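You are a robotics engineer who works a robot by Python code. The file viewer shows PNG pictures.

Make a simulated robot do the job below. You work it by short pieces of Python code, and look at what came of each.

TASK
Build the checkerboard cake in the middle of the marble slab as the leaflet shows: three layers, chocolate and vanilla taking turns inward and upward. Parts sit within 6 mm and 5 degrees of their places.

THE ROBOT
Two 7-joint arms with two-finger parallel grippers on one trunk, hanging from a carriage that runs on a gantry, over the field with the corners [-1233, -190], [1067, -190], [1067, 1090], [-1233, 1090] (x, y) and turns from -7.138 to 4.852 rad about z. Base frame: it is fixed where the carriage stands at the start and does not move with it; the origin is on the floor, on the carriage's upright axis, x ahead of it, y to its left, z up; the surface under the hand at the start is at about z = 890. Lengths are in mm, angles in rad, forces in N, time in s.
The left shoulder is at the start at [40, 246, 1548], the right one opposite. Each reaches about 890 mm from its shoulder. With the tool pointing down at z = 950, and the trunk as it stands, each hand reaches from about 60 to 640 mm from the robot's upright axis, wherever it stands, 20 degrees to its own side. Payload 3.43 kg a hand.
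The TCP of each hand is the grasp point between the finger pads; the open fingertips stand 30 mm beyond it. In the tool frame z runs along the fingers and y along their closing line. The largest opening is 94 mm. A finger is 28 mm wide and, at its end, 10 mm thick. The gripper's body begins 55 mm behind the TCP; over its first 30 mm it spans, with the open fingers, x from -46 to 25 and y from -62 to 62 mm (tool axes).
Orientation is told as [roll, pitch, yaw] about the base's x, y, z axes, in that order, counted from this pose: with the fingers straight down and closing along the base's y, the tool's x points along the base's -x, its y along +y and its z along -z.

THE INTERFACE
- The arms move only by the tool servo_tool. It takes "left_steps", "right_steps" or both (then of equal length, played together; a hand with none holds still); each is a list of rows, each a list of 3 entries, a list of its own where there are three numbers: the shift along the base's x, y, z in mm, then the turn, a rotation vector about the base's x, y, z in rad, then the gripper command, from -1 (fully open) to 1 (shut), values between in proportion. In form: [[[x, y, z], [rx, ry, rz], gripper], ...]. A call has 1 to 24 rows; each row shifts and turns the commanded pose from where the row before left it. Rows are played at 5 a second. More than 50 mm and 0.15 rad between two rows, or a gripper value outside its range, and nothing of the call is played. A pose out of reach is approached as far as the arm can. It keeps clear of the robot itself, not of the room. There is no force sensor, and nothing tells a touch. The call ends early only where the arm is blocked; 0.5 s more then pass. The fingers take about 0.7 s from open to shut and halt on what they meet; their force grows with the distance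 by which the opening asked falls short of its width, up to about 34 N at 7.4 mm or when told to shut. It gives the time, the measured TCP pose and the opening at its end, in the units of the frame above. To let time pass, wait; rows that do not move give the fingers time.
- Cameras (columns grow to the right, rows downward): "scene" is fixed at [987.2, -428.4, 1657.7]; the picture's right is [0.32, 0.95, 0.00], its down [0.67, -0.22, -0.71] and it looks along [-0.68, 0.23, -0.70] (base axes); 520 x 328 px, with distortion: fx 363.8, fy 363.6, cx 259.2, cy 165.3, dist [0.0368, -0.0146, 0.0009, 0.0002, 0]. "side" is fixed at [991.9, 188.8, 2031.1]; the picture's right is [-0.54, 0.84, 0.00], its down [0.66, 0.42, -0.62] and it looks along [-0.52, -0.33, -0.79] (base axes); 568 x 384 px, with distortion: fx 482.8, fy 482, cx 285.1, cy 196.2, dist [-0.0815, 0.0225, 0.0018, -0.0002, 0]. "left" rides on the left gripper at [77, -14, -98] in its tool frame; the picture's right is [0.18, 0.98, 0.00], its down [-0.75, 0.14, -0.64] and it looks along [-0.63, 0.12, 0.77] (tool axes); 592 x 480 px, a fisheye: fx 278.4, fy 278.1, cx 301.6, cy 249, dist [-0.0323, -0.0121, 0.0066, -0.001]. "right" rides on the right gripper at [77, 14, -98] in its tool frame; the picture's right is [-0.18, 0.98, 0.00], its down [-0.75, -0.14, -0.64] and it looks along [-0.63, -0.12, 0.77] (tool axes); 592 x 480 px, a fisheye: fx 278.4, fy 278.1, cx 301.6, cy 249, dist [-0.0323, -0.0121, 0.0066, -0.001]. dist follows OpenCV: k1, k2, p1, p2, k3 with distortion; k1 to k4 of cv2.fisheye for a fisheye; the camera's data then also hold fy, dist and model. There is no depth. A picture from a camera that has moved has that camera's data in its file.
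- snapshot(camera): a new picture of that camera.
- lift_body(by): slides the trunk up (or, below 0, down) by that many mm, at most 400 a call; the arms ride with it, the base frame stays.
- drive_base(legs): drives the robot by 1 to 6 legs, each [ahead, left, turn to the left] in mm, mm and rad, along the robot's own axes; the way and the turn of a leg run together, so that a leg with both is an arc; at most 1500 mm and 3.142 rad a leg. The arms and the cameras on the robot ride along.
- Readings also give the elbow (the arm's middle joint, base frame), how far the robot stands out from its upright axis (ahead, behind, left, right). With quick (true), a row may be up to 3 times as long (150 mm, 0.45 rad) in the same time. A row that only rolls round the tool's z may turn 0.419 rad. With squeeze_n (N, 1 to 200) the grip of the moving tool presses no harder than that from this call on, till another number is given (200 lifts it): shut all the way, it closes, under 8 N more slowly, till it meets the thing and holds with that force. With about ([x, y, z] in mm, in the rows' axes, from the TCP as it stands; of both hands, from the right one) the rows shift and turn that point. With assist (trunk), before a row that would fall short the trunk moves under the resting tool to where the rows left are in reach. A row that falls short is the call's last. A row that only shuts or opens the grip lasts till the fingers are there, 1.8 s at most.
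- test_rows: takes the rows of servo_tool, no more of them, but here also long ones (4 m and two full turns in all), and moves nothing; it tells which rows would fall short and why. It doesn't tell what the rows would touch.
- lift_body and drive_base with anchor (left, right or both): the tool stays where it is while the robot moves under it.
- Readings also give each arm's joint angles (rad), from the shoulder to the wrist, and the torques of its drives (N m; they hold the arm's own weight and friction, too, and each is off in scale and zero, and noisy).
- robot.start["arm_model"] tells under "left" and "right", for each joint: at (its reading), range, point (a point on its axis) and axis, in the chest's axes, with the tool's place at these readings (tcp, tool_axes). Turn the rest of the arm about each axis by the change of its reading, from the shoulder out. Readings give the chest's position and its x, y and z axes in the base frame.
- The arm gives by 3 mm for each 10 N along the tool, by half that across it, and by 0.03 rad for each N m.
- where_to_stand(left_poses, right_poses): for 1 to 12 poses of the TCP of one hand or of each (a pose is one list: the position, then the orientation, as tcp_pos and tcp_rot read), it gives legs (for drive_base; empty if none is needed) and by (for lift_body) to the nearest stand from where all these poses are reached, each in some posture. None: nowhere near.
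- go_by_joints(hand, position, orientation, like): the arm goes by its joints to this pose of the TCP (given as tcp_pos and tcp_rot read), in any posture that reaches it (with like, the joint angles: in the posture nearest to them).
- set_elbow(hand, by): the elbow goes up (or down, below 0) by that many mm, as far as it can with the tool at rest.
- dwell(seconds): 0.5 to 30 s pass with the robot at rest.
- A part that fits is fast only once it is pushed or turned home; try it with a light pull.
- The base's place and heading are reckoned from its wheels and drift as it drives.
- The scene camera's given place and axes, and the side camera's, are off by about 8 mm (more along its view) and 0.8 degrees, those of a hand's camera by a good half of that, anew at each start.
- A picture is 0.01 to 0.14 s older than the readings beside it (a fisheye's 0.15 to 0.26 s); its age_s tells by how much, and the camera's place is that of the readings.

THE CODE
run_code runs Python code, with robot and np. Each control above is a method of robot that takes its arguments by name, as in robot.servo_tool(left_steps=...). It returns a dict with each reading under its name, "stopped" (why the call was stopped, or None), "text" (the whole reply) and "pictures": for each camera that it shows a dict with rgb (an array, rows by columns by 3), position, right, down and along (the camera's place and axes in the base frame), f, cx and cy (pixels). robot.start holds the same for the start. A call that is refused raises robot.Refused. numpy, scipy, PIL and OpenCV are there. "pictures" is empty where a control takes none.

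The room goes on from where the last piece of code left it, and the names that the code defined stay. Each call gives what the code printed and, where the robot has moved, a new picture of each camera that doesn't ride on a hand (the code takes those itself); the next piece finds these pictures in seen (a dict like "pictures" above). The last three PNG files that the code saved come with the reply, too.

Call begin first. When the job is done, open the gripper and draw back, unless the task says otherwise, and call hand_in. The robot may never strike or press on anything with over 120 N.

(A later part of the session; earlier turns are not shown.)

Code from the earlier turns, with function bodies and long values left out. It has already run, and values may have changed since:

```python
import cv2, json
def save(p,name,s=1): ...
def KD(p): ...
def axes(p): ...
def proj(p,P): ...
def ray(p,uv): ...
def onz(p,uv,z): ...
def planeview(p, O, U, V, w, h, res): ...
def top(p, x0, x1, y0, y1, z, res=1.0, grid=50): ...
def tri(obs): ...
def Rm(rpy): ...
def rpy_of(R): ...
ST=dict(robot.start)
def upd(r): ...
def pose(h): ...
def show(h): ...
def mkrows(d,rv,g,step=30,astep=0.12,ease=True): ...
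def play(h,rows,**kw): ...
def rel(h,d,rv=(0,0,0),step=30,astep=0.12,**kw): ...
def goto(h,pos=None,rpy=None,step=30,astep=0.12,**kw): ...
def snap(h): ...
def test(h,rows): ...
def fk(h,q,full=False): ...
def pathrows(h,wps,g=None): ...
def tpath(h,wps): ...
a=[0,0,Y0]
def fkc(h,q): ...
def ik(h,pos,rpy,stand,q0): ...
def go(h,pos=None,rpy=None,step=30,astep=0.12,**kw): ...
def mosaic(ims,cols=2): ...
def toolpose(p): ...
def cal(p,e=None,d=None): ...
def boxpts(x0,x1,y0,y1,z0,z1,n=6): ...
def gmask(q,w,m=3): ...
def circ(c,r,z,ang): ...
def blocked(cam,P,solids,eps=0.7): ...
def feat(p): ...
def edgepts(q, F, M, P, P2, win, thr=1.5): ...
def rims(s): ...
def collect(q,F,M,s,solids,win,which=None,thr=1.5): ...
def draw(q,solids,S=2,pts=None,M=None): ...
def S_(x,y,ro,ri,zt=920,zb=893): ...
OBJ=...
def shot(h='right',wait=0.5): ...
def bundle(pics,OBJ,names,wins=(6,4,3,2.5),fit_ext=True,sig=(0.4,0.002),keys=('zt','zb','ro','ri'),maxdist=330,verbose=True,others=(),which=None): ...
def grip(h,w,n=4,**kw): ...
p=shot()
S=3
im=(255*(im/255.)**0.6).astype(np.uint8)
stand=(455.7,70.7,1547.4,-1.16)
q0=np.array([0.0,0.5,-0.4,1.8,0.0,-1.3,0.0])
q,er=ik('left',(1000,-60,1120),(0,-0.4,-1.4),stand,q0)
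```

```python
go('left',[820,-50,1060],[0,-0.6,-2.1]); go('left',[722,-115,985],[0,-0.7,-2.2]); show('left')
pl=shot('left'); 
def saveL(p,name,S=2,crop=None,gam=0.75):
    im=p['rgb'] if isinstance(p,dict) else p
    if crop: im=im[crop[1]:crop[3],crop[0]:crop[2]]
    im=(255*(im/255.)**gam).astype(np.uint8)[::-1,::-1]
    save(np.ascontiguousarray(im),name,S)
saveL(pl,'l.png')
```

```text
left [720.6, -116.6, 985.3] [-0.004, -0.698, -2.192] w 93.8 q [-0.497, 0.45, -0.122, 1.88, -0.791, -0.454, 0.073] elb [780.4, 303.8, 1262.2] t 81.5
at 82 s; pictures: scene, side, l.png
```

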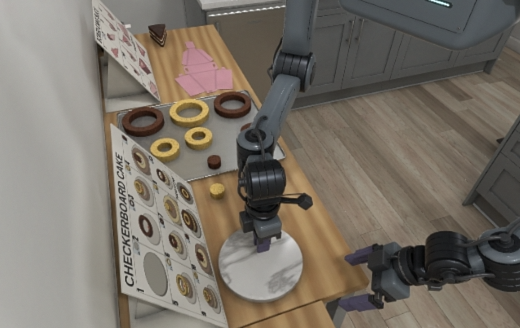

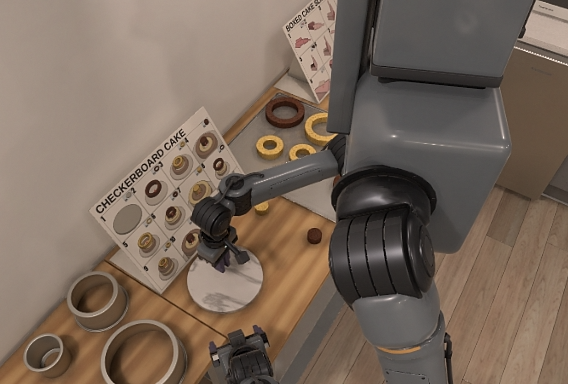

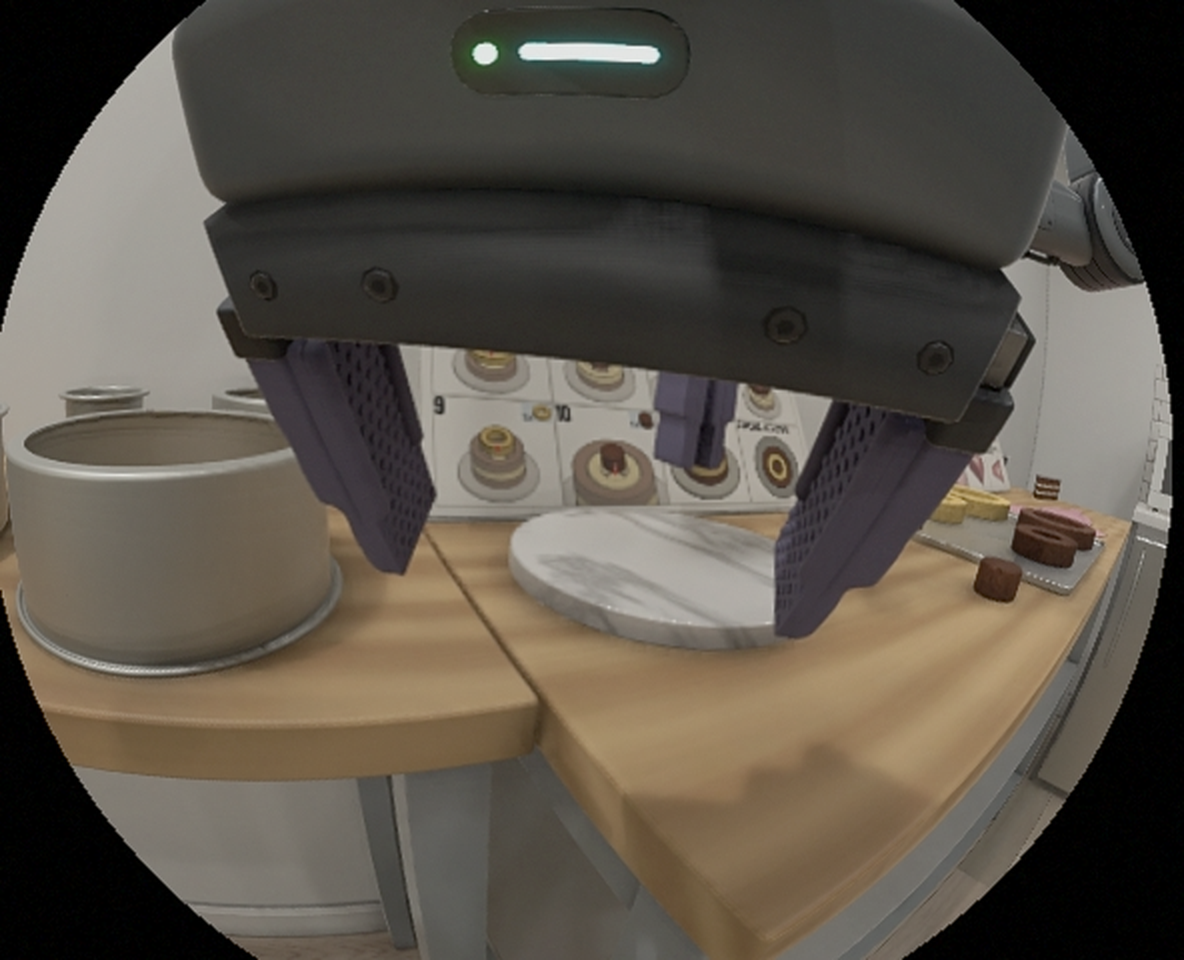

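```python
go('left',[722,-115,990],[0,-0.72,-2.32])
HH=23.0
DIM={'B':(67.2,45.3),'M':(43.2,22.3),'C':(20.2,0.0)}
def ringpts(x,r,dz,ang):
    R=cv2.Rodrigues(np.array([x[3],x[4],0.]))[0]
    return np.stack([r*np.cos(ang),r*np.sin(ang),np.full(len(ang),dz)],1)@R.T+x[:3]
def fitring(p,kind,x0,others=(),wins=(6,4,2.5,2),sig=(10,10,3,0.03,0.03),which=None,thr=1.5,m=2,H=None,mask=None):
    # x = centre of the top face (x,y,z) and tilt; returns x, info
    H=H or HH
    ro,ri=DIM[kind] if isinstance(kind,str) else kind
    q=cal(p); M=gmask(q,p['w'],m); F=feat(p); cam=np.array(q['position'])
    if mask is not None: M=M|mask
    x=np.r_[x0,0,0][:5].astype(float); xp=x.copy(); pw=1/np.array(sig,float)
    for win in wins:
        s=S_(x[0],x[1],ro,ri,x[2],x[2]-H); obs=[]
        for rk,zk in (which or rims(s)):
            r=s[rk]; dz=0 if zk=='zt' else -H
            ang=np.linspace(0,2*np.pi,int(max(60,r*2.5)),endpoint=False)
            P=circ(s['c'],r,s[zk],ang); vis=~blocked(cam,P,[s]+list(others))
            if zk=='zb':
                v=cam-P; vis&=(v[:,0]*np.cos(ang)+v[:,1]*np.sin(ang))/v[:,2]*(1 if rk=='ro' else -1)*H>4
            uv,n,ok,b=edgepts(q,F,M,ringpts(x,r,dz,ang),ringpts(x,r,dz,ang+0.01),win,thr); ok&=vis
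            if ok.sum(): obs.append((r,dz,ang[ok],uv[ok],n[ok]))
        UV=np.vstack([o[3] for o in obs]); N=np.vstack([o[4] for o in obs])
        def res(x): return ((proj(q,np.vstack([ringpts(x,*o[:3]) for o in obs]))-UV)*N).sum(1)
        for it in range(6):
            r=res(x); J=np.stack([(res(x+np.eye(5)[j]*d)-r)/d for j,d in enumerate([.01,.01,.01,1e-4,1e-4])],1)
            w=1/(1+(r/(0.25*win))**2)
            Hh=J.T@(J*w[:,None])+np.diag(pw**2); x=x-np.linalg.solve(Hh,J.T@(w*r)+pw**2*(x-xp))
    r=res(x)
    return x,dict(n=len(r),med=round(float(np.median(np.abs(r))),2),sd=np.sqrt(np.diag(np.linalg.inv(Hh))).round(3),uv=UV,q=q,s=S_(x[0],x[1],ro,ri,x[2],x[2]-H))
def rep(name,x,i): print(name,x[:3].round(1),'tilt deg',np.degrees(x[3:]).round(1),'n',i['n'],'med',i['med'],'sd',i['sd'][:3],'in tool',(i['q']['R'].T@(x[:3]-i['q']['o'])).round(1))
def top3(k): return np.r_[OBJ[k]['c'],OBJ[k]['zt']]
grip('right',50)
go('right',[300,-200,1010],a); go('right',[-52.6,-154.5,1000],a); go('right',[-52.6,-154.5,962],a,step=15); show('right')
p=shot(); x,i=fitring(p,'B',top3('BC1')); rep('BC1',x,i); print(i['q']['o'],p['tcp'],rpy_of(i['q']['R']))
save(draw(i['q'],[i['s']],2,i['uv']),'a.png')
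```

```text
right [-53.9, -154.5, 960.9] [0.0, 0.004, -1.572] w 50.8 q [-0.902, 0.319, 0.826, 1.609, -1.096, -0.649, 0.855] elb [33.6, 100.1, 1335.7] t 91.5
BC1 [ -53.4 -154.1  917. ] tilt deg [-0.3  0.1] n 211 med 0.15 sd [0.103 0.082 0.183] in tool [-0.2  1.2 43. ]
[ -54.51452305 -154.05943879  960.09179539] [ -53.5 -155.   960.6] [-1.04444765e-03  1.59747282e-03 -1.56965353e+00]
at 92 s; pictures: scene, side, a.png
```

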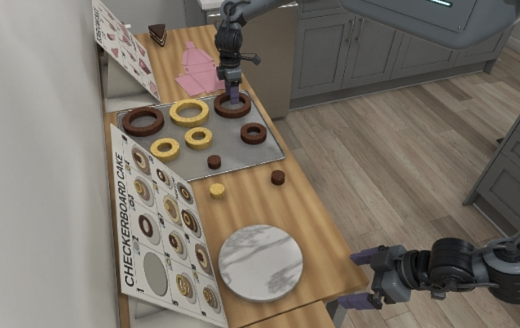

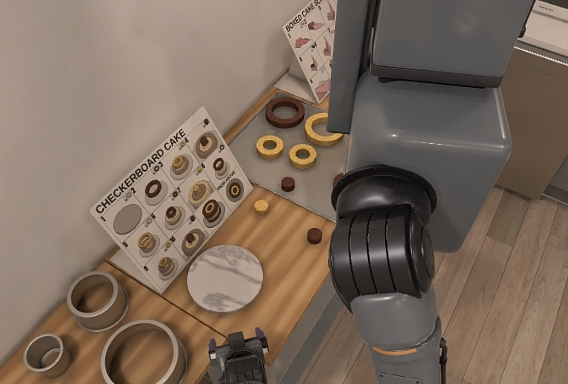

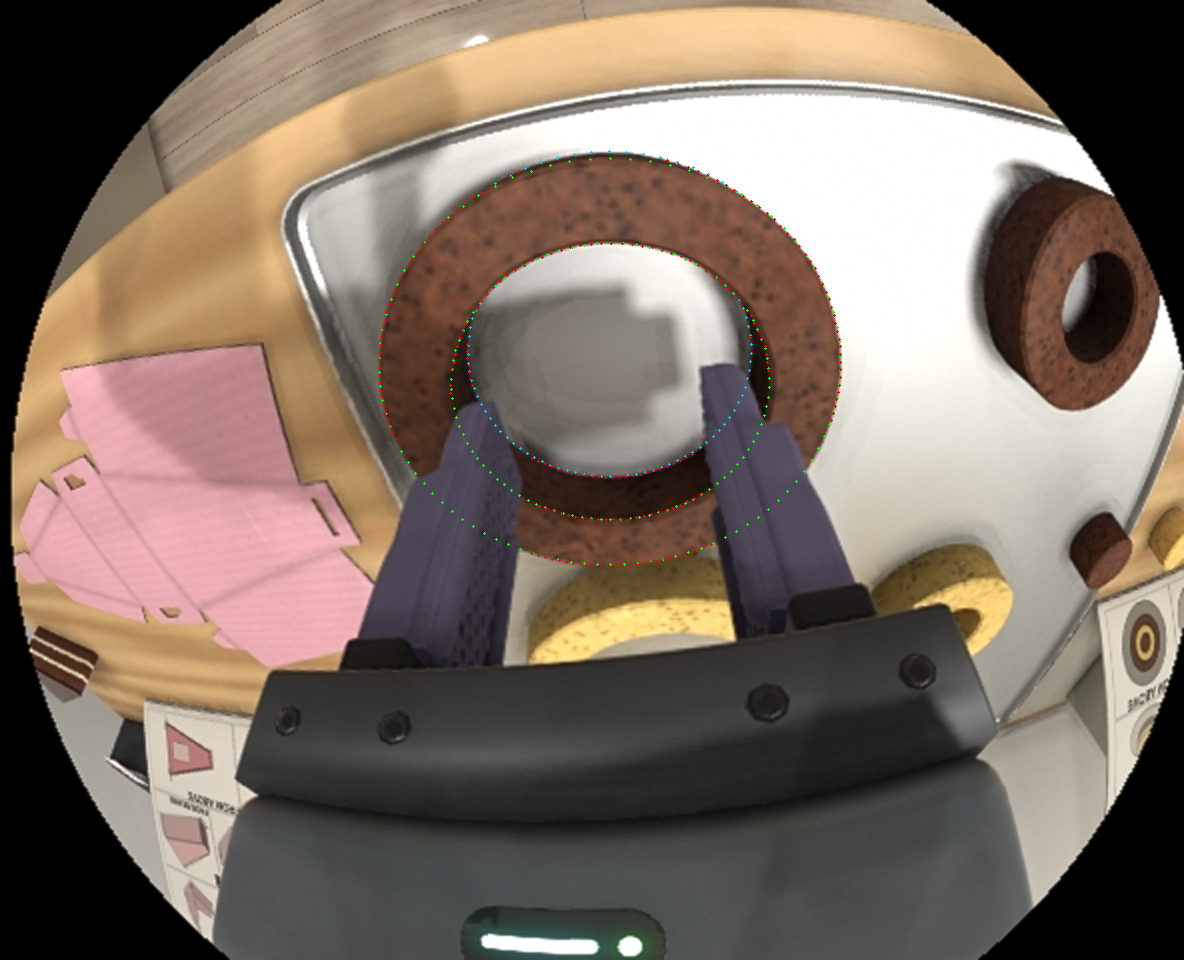

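```python
rel('right',[0.8,0,-31],step=10); p=shot(); x,i=fitring(p,'B',top3('BC1')); rep('BC1',x,i); show('right')
print(grip('right',62)); print(grip('right',69.5,5))
p=shot(); x,i=fitring(p,'B',top3('BC1')); rep('BC1',x,i); show('right')
save(draw(i['q'],[i['s']],2,i['uv']),'a.png')
```

```text
BC1 [ -52.6 -154.8  917.5] tilt deg [-0.1  0.2] n 196 med 0.16 sd [0.091 0.06  0.129] in tool [ 0.   0.2 11.4]
right [-54.1, -155.2, 929.7] [-0.002, 0.003, -1.571] w 50.8 q [-0.857, 0.323, 0.764, 1.511, -0.997, -0.641, 0.764] elb [37.7, 90.7, 1324.3] t 93.8
62.4
67.5
BC1 [ -53.  -154.7  917.6] tilt deg [-0.2  0.1] n 199 med 0.16 sd [0.096 0.061 0.138] in tool [-0.1 -0.7 11.3]
right [-54.0, -155.2, 929.6] [-0.003, 0.003, -1.579] w 67.5 q [-0.855, 0.321, 0.766, 1.511, -0.995, -0.644, 0.771] elb [40.8, 89.7, 1325.6] t 97.3
at 97 s; pictures: scene, side, a.png
```

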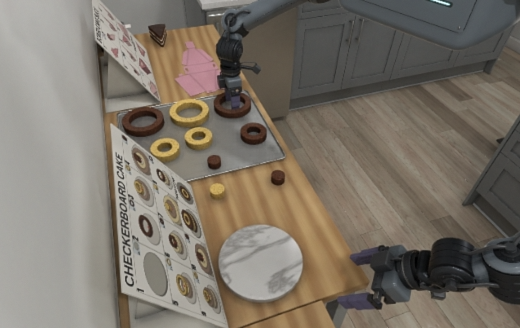

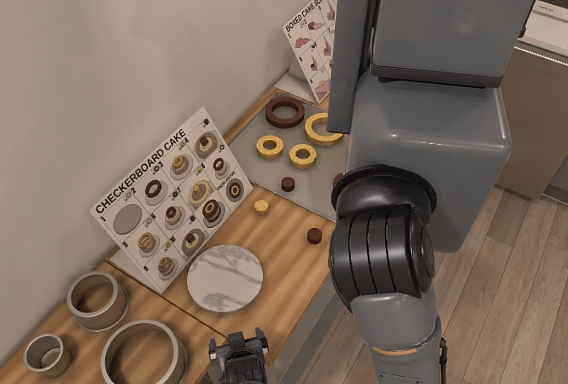

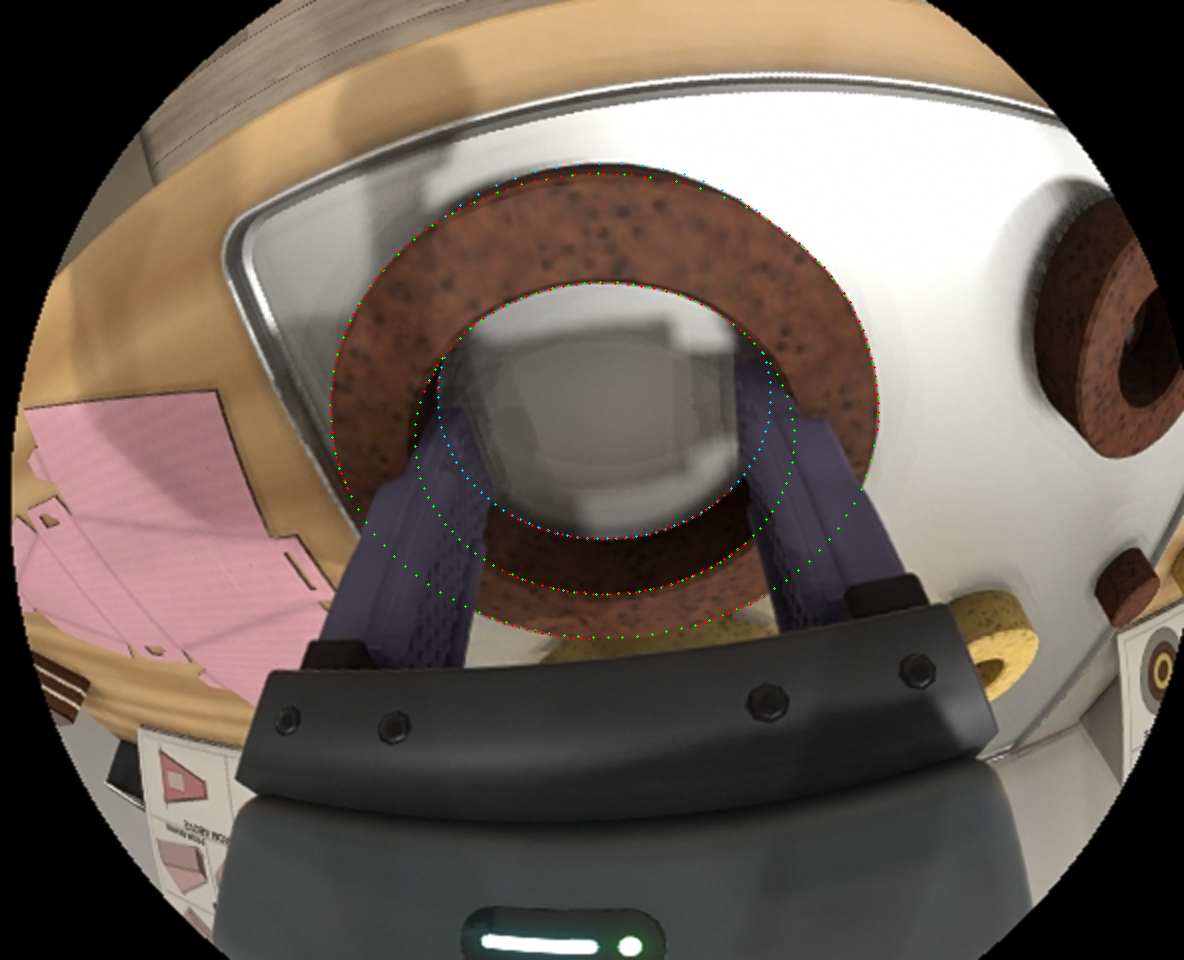

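```python
def held(p,kind,t,**kw):
    q=cal(p); return fitring(p,kind,q['o']+q['R']@np.array(t,float),**kw)
rel('right',[0,0,15],step=6); p=shot(wait=1); x,i=held(p,'B',[0,-0.7,11.3]); rep('held',x,i); show('right')
save(draw(i['q'],[i['s']],2,i['uv']),'a.png')
```

```text
held [ -53.2 -155.3  933.4] tilt deg [-0.2 -0. ] n 195 med 0.17 sd [0.097 0.063 0.14 ] in tool [-0.1 -0.7 11.3]
right [-53.3, -156.2, 944.7] [-0.003, 0.003, -1.579] w 67.5 q [-0.878, 0.319, 0.792, 1.562, -1.045, -0.651, 0.817] elb [35.7, 95.4, 1328.6] t 99.7
at 100 s; pictures: scene, side, a.png
```

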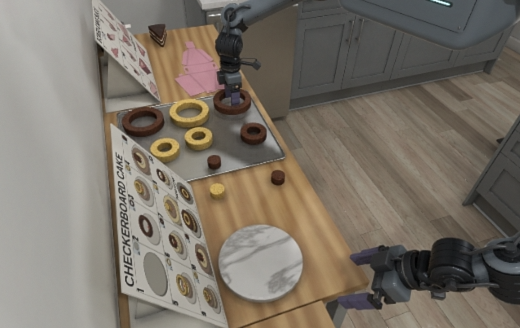

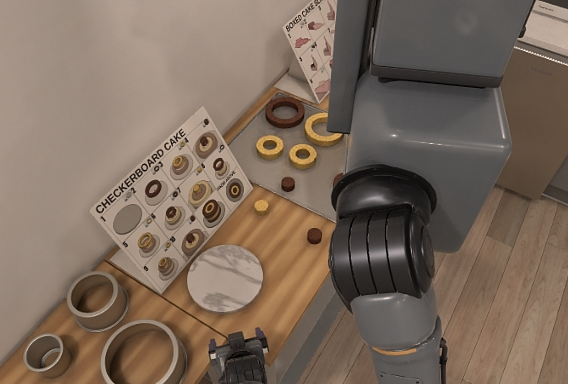

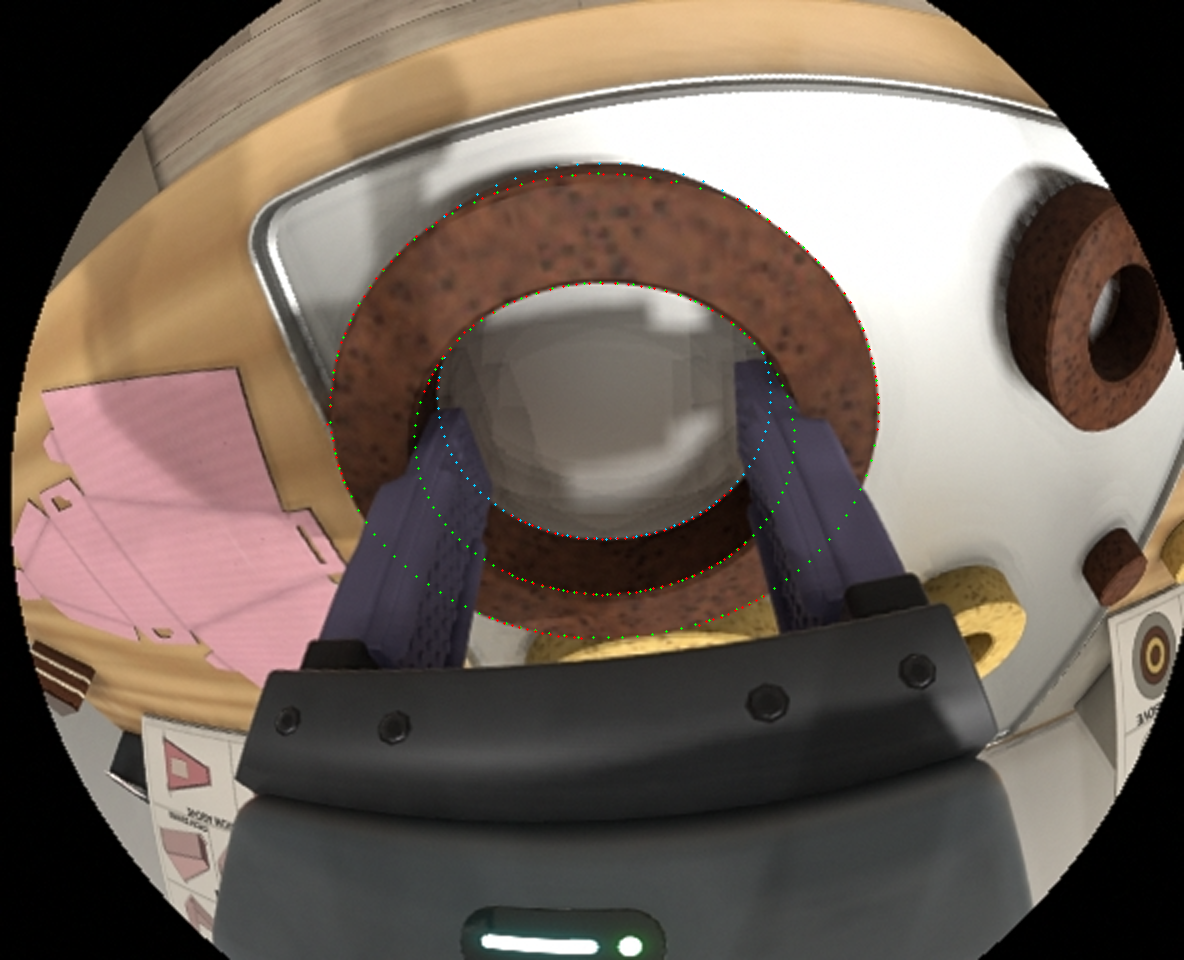

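```python
TOFF=np.array([-0.1,-0.7,0])
go('right',[-53,-158,985],a,step=15); go('right',[568,-269,985],a,step=25); go('right',[568.8,-269,947],a,step=12); show('right')
p=shot(); x,i=held(p,'B',[0,-0.7,11.3]); rep('held',x,i)
xs,js=fitring(p,(100.0,0),top3('SL'),others=[i['s']],H=12,which=[('ro','zt')],sig=(10,10,3,0.003,0.003)); rep('slab',xs,js)
print('gap',(x[:3]-xs[:3]-[0,0,HH]).round(1))
save(draw(i['q'],[i['s'],js['s']],2,np.vstack([i['uv'],js['uv']])),'a.png')
saveL(snap('left'),'l.png',4,crop=(170,130,420,320))
```

```text
right [568.6, -267.0, 951.3] [-0.004, 0.004, -1.571] w 67.5 q [0.073, 0.049, -0.557, 1.429, -0.681, -1.443, 1.641] elb [267.6, -111.0, 1209.2] t 108.4
held [ 568.  -267.2  938.2] tilt deg [-0.1  0.2] n 188 med 0.18 sd [0.099 0.069 0.141] in tool [-0.1 -0.7 11.4]
slab [ 566.8 -269.8  903.2] tilt deg [-0.   0.1] n 146 med 0.08 sd [0.145 0.105 0.164] in tool [-2.9 -1.7 46.3]
gap [ 1.2  2.6 12. ]
at 109 s; pictures: scene, side, a.png, l.png
```

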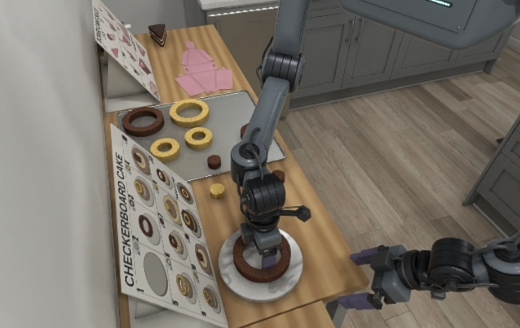

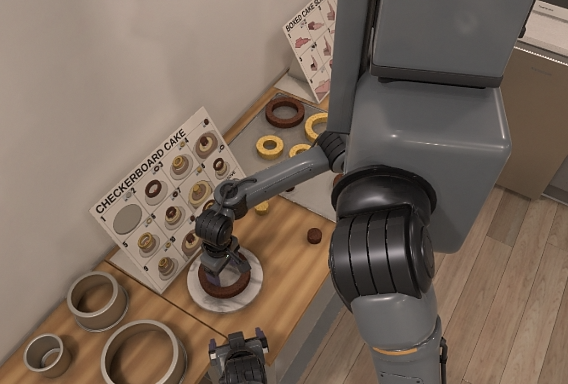

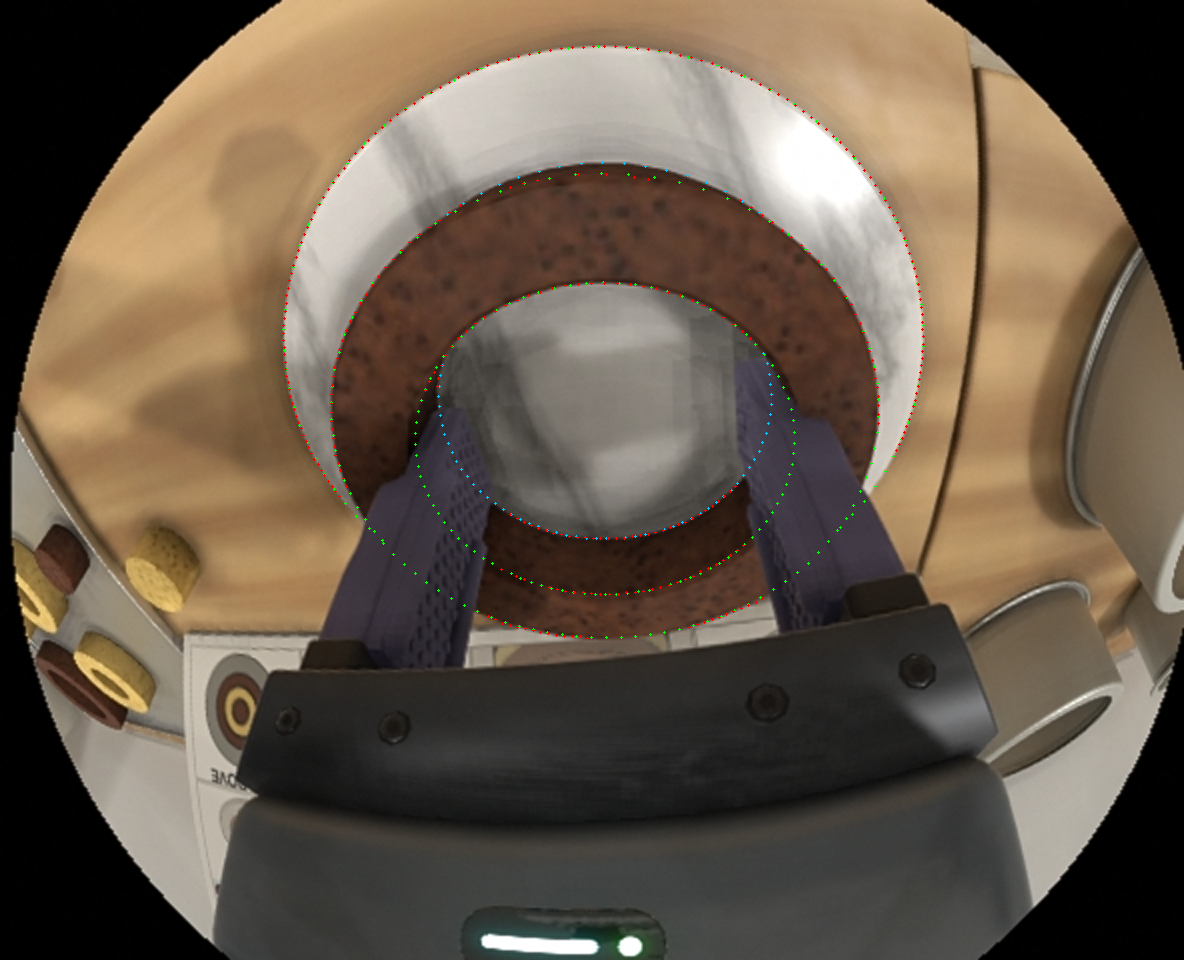

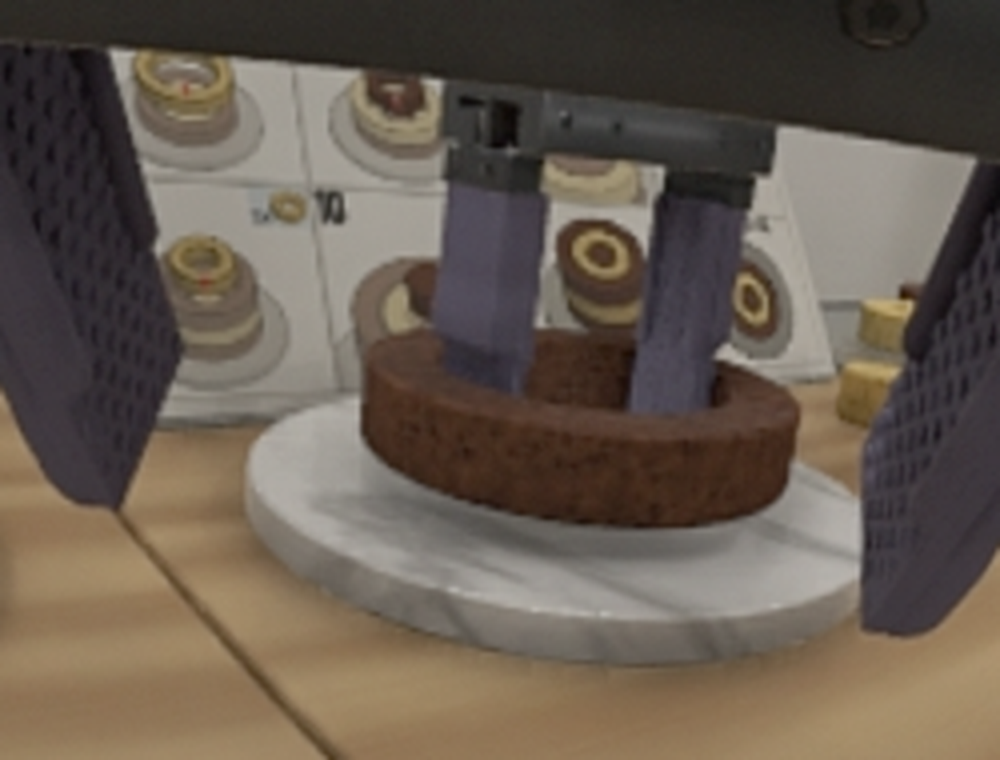

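```python
def fitslab(p,others=()):
    return fitring(p,(100.0,0),top3('SL'),others=others,H=12,which=[('ro','zt')],sig=(10,10,3,0.003,0.003))
def gap1(t):
    p=shot(); x,i=held(p,'B',t); xs,js=fitslab(p,[i['s']]); g=x[:3]-xs[:3]-[0,0,HH]
    rep('held',x,i); print('  gap',g.round(1),'slab',xs[:3].round(1),js['n'],js['med']); return g,i,js
t=[0,-0.7,11.3]
rel('right',[-1.2,-2.6,-8],step=5); g,i,js=gap1(t)
rel('right',[-g[0],-g[1],-(g[2]-1.5)],step=5); g,i,js=gap1(t)
```

```text
held [ 566.3 -268.2  930.3] tilt deg [-0.2  0.1] n 190 med 0.18 sd [0.098 0.066 0.142] in tool [-0.1 -0.7 11.4]
  gap [-0.2  1.4  4.1] slab [ 566.5 -269.6  903.2] 153 0.06
held [ 567.  -270.8  929.1] tilt deg [-0.2  0.2] n 189 med 0.16 sd [0.098 0.066 0.141] in tool [-0.1 -0.6 11.3]
  gap [-0.5 -0.5  2.4] slab [ 567.5 -270.3  903.7] 156 0.06
at 111 s; pictures: scene, side
```

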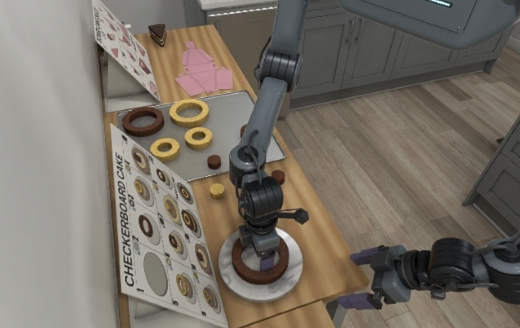

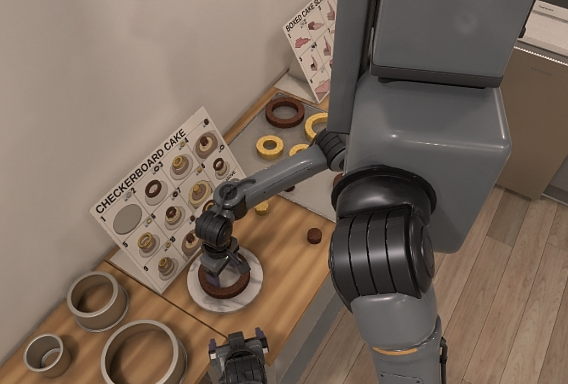

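```python
rel('right',[0.3,0.3,-3.0],step=5); g,i,js=gap1(t); show('right')
saveL(snap('left'),'l.png',4,crop=(170,130,420,320))
```

```text
held [ 566.9 -270.8  929. ] tilt deg [-0.2  0.2] n 190 med 0.18 sd [0.097 0.066 0.141] in tool [-0.1 -0.7 11.2]
  gap [-0.6 -0.5  2.4] slab [ 567.4 -270.4  903.6] 158 0.07
right [566.5, -270.6, 940.8] [-0.002, 0.003, -1.571] w 67.5 q [0.087, 0.061, -0.572, 1.396, -0.663, -1.407, 1.635] elb [266.0, -118.1, 1213.9] t 112.3
at 112 s; pictures: scene, side, l.png
```

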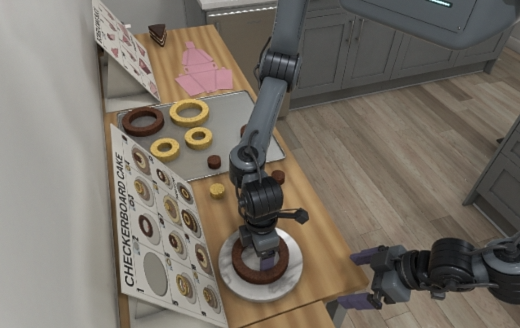

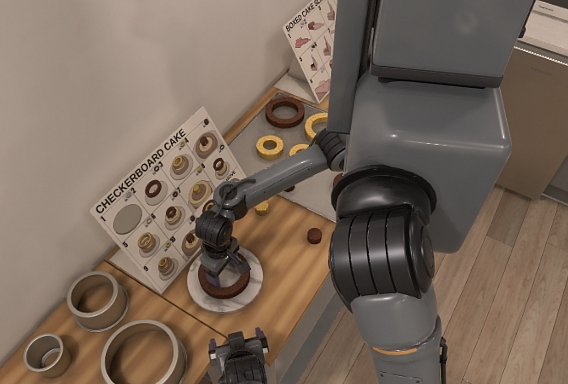

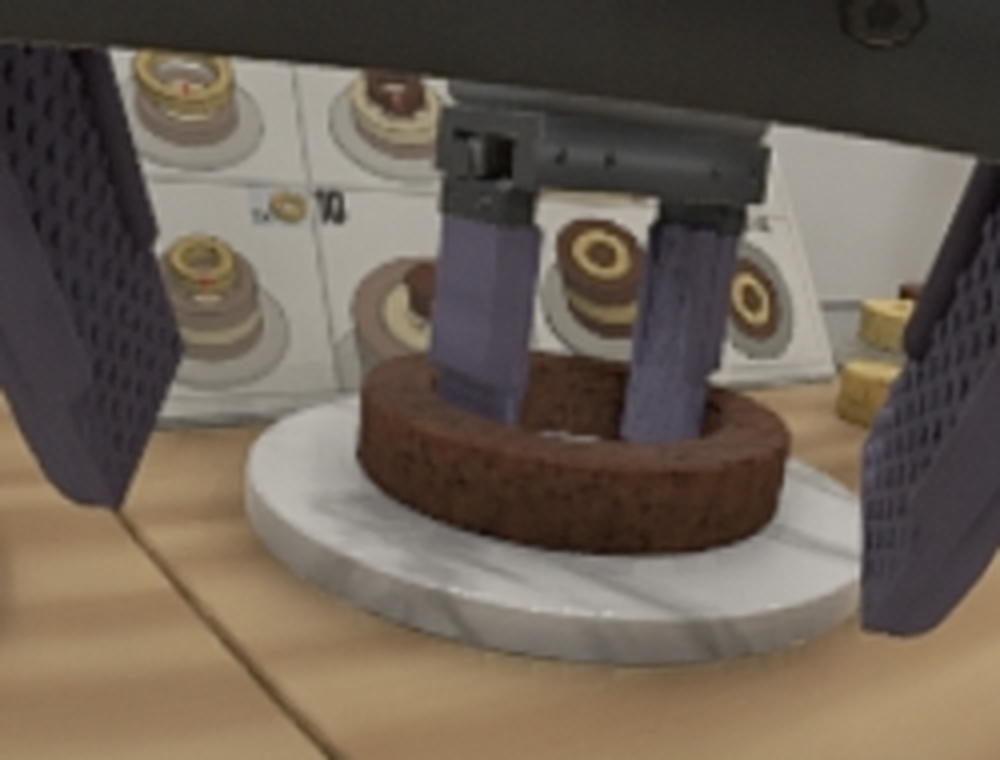

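```python
rel('right',[0,0,2.5]); print(grip('right',52,4))
rel('right',[0,0,45],step=12); go('right',[568,-290,1010],a)
p=shot(); x,i=fitring(p,'B',[567,-270,929]); xs,js=fitslab(p,[i['s']]); rep('L1B',x,i); rep('slab',xs,js); print((x[:3]-xs[:3]).round(1))
save(draw(i['q'],[i['s'],js['s']],2,np.vstack([i['uv'],js['uv']])),'a.png')
```

```text
51.8
L1B [ 565.8 -268.9  929.4] tilt deg [-0.   0.2] n 294 med 0.14 sd [0.127 0.093 0.212] in tool [18.9 -3.1 81.5]
slab [ 566.5 -268.3  903.9] tilt deg [0. 0.] n 205 med 0.08 sd [0.153 0.138 0.162] in tool [ 19.6  -2.3 107.1]
[-0.7 -0.6 25.6]
at 117 s; pictures: scene, side, a.png
```

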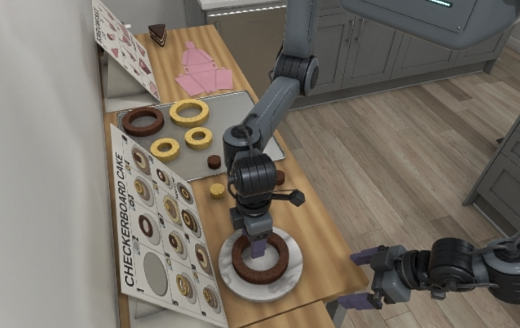

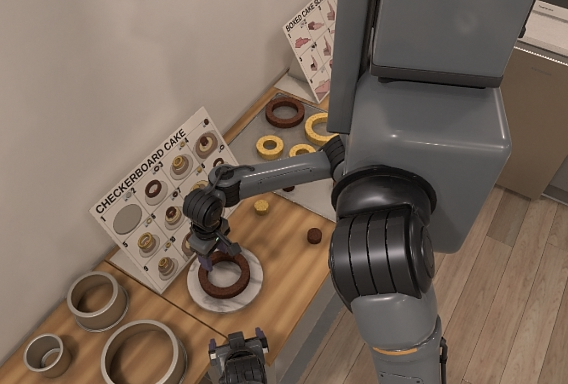

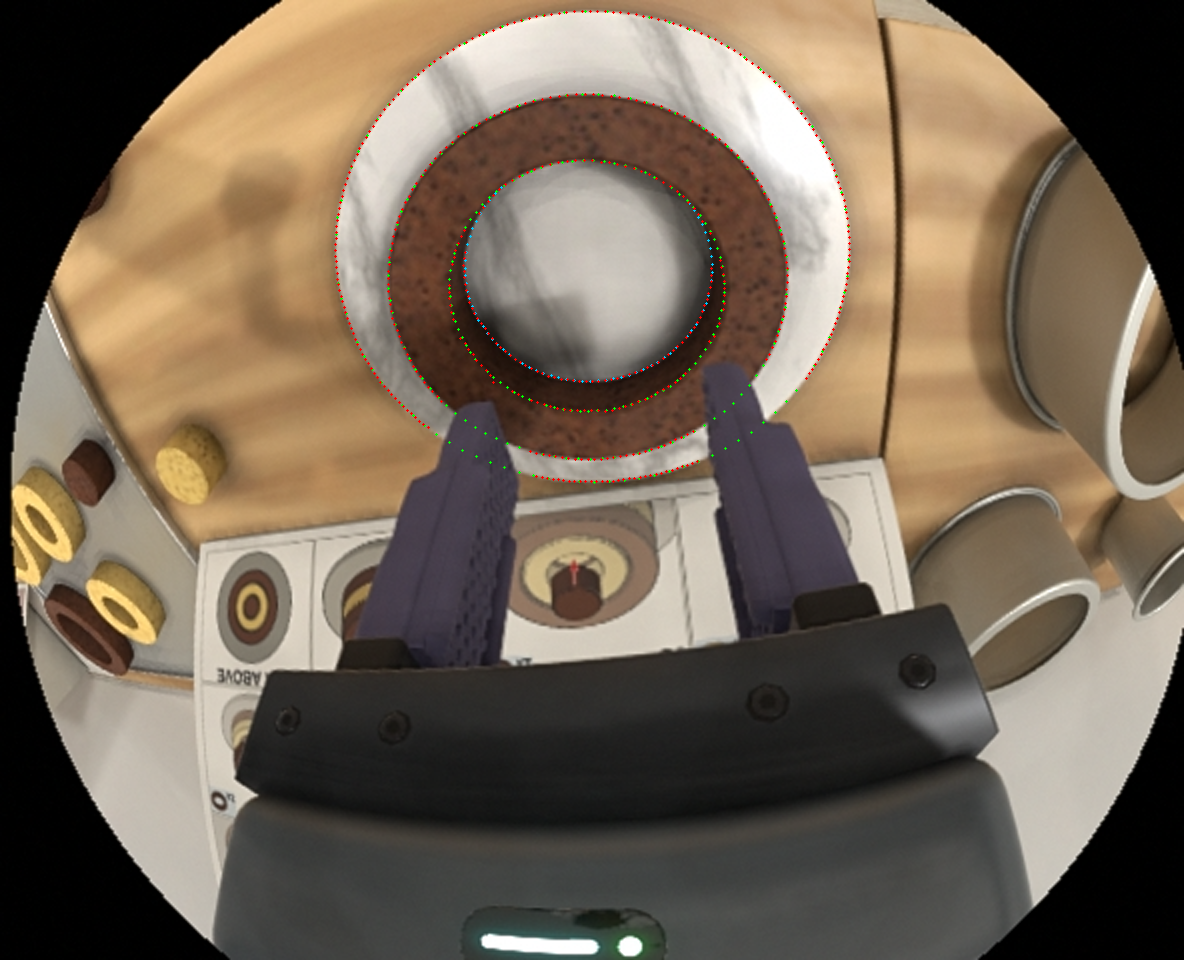

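```python
CAKE={'B1':np.array([566.8,-270.0,929.3])}
def settle(h='right'): upd(robot.dwell(seconds=0.5))
def hover(k,kind,w,zt_tool=42,via=None):
    c=top3(k); grip('right',w)
    if via is not None: go('right',via,a)
    go('right',[c[0],c[1],1000],a); settle(); go('right',[c[0],c[1],c[2]+zt_tool],a,step=14)
    for it in range(3):
        p=shot(); x,i=fitring(p,kind,c); rep(k,x,i)
        q=i['q']; d=x[:3]-(q['o']+q['R']@TOFF)
        if np.hypot(*d[:2])<0.9: break
        rel('right',[d[0],d[1],0])
    show('right'); save(draw(i['q'],[i['s']],2,i['uv']),'a.png')
    return d
d=hover('MV1','M',2,via=[400,-260,1010]); print(d)
```

```text
MV1 [  92.2 -310.8  918.7] tilt deg [-0.5  0.2] n 119 med 0.22 sd [0.106 0.12  0.32 ] in tool [-1.1 -1.6 42.6]
MV1 [  91.3 -310.2  918.7] tilt deg [-0.4  0.2] n 116 med 0.22 sd [0.11  0.122 0.318] in tool [-0.5 -0.3 43.5]
right [92.3, -311.6, 961.8] [0.002, 0.001, -1.572] w 2.9 q [-0.134, -0.229, 0.876, 1.752, 0.489, -1.484, -0.976] elb [283.1, -18.1, 1212.9] t 128.6
[  0.39786612  -0.29367177 -43.54743854]
at 129 s; pictures: scene, side, a.png
```

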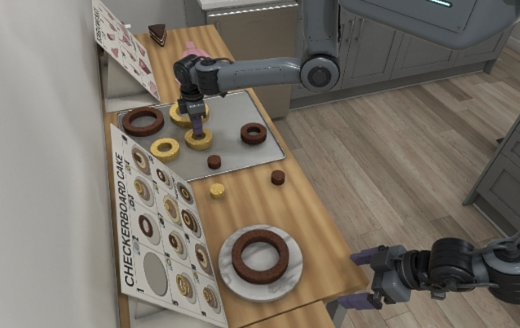

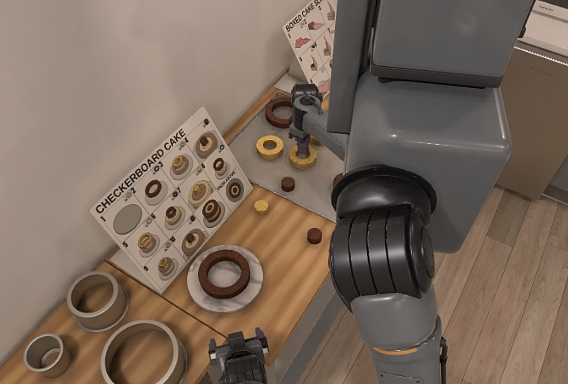

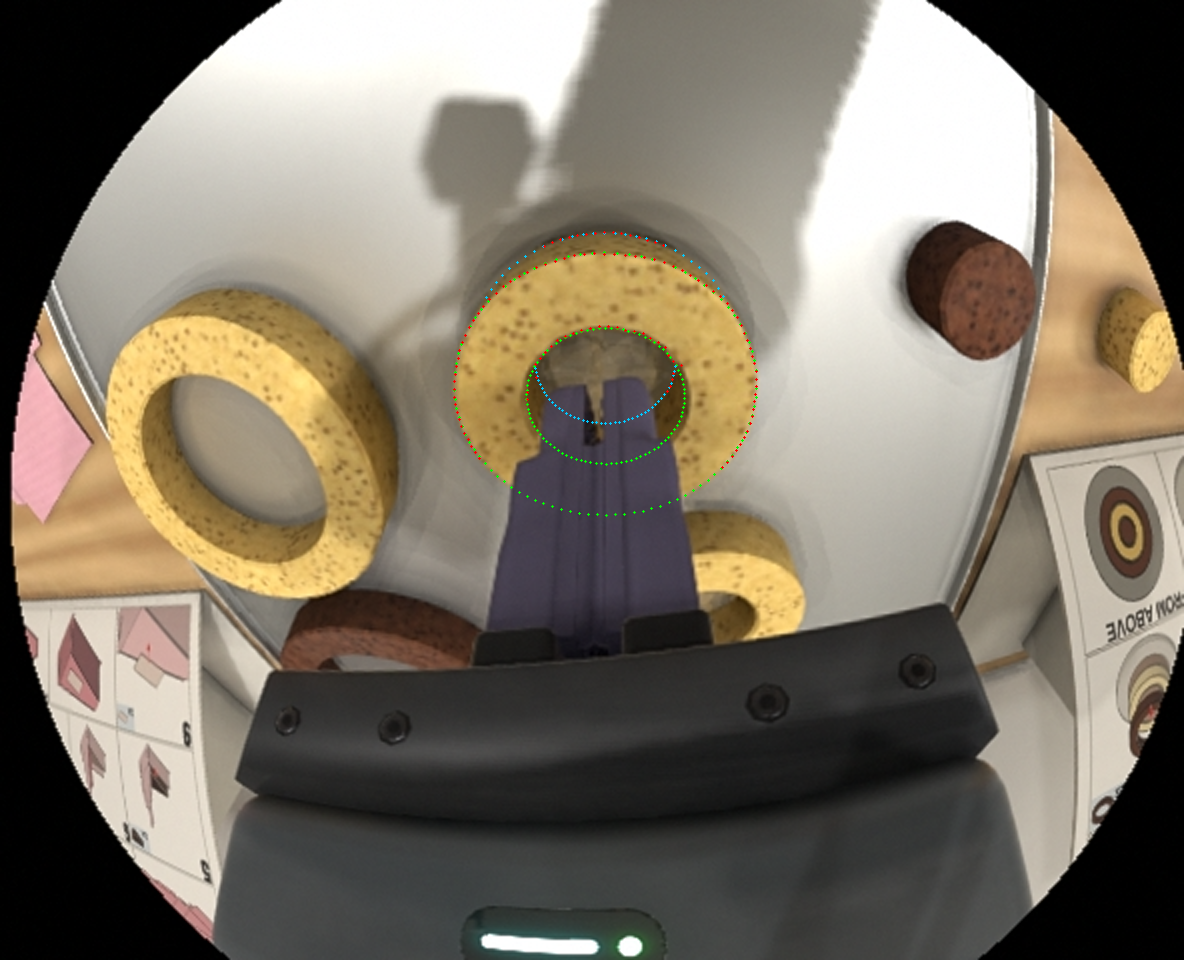

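```python
rel('right',[d[0],d[1],d[2]+12.5],step=9); p=shot(); x,i=fitring(p,'M',top3('MV1')); rep('MV1',x,i); show('right')
print(grip('right',12)); print(grip('right',19,5))
p=shot(); x,i=fitring(p,'M',top3('MV1')); rep('MV1',x,i); show('right')
save(draw(i['q'],[i['s']],2,i['uv']),'a.png')
```

```text
MV1 [  92.1 -310.6  918.3] tilt deg [-0.1 -0.1] n 89 med 0.22 sd [0.108 0.103 0.249] in tool [ 0.4 -0.2 11.5]
right [91.5, -311.5, 930.9] [0.002, 0.001, -1.572] w 2.9 q [-0.188, -0.178, 0.96, 1.653, -0.307, -1.395, -0.257] elb [259.0, -9.1, 1213.3] t 131.5
11.7
16.9
MV1 [  91.6 -311.   918.4] tilt deg [-0.1  0.1] n 96 med 0.22 sd [0.106 0.104 0.244] in tool [ 0.1 -0.7 11.5]
right [91.5, -311.5, 930.9] [0.0, 0.003, -1.57] w 16.9 q [-0.188, -0.178, 0.958, 1.653, -0.307, -1.395, -0.257] elb [259.0, -9.1, 1213.3] t 134.8
at 135 s; pictures: scene, side, a.png
```

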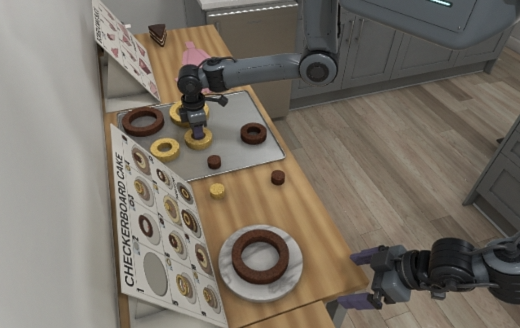

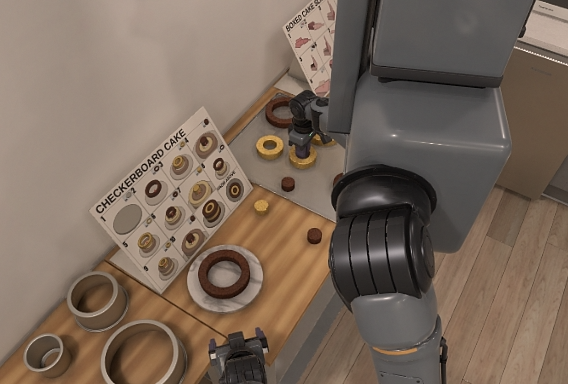

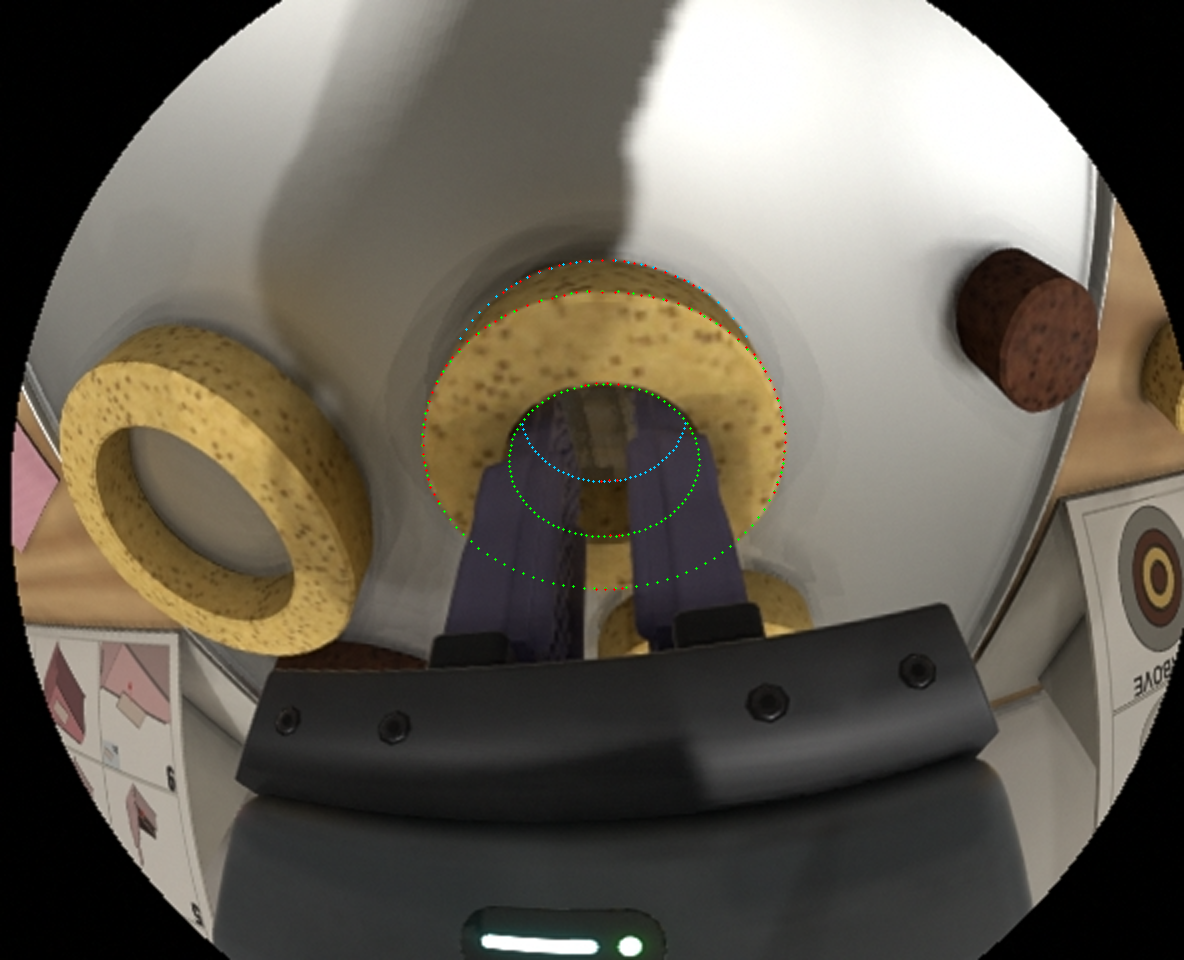

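```python
def lift_check(kind,t):
    rel('right',[0,0,15],step=6); p=shot(); x,i=held(p,kind,t); rep('held',x,i)
    t2=i['q']['R'].T@(x[:3]-i['q']['o'])
    assert np.linalg.norm(t2-t)<1.5 and i['med']<0.5, 'hold changed'
    return t2
def gapto(kind,t,tk,tx,img=True,others=(),which=None,**kw):
    p=shot(); x,i=held(p,kind,t,sig=(2,2,1,0.02,0.02),wins=(3,2))
    y,j=fitring(p,tk,tx,others=[i['s']]+list(others),sig=(5,5,2,0.003,0.003),wins=(5,3,2),which=which,**kw)
    g=x[:3]-y[:3]-[0,0,HH]
    rep('held',x,i); rep('target',y,j); print('  gap',g.round(1),'tcp',ST['right_tcp_pos'],ST['right_tcp_rot'])
    if img: save(draw(i['q'],[i['s'],j['s']],2,np.vstack([i['uv'],j['uv']])),'a.png')
    return g
def side(): saveL(snap('left'),'l.png',4,crop=(170,130,420,320))
t=lift_check('M',[0.1,-0.7,11.5])
go('right',[92,-305,1000],a,step=15); go('right',[300,-265,1005],a,step=25); go('right',[567.5,-270,1000],a,step=25); settle(); go('right',[567.5,-270,972],a,step=12)
g=gapto('M',t,'B',CAKE['B1']); side()
```

```text
held [  92.  -309.8  934. ] tilt deg [-0.   0.2] n 96 med 0.22 sd [0.106 0.104 0.251] in tool [ 0.1 -0.7 11.5]
held [ 565.1 -271.1  958. ] tilt deg [0.  0.1] n 93 med 0.23 sd [0.107 0.105 0.255] in tool [-0.  -0.6 11.3]
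target [ 566.1 -269.8  929. ] tilt deg [-0.  0.] n 151 med 0.13 sd [0.083 0.08  0.169] in tool [ 1.2  0.3 40.3]
  gap [-1.  -1.3  6. ] tcp [565.1, -272.4, 969.6] [0.001, 0.001, -1.57]
at 146 s; pictures: scene, side, a.png, l.png
```

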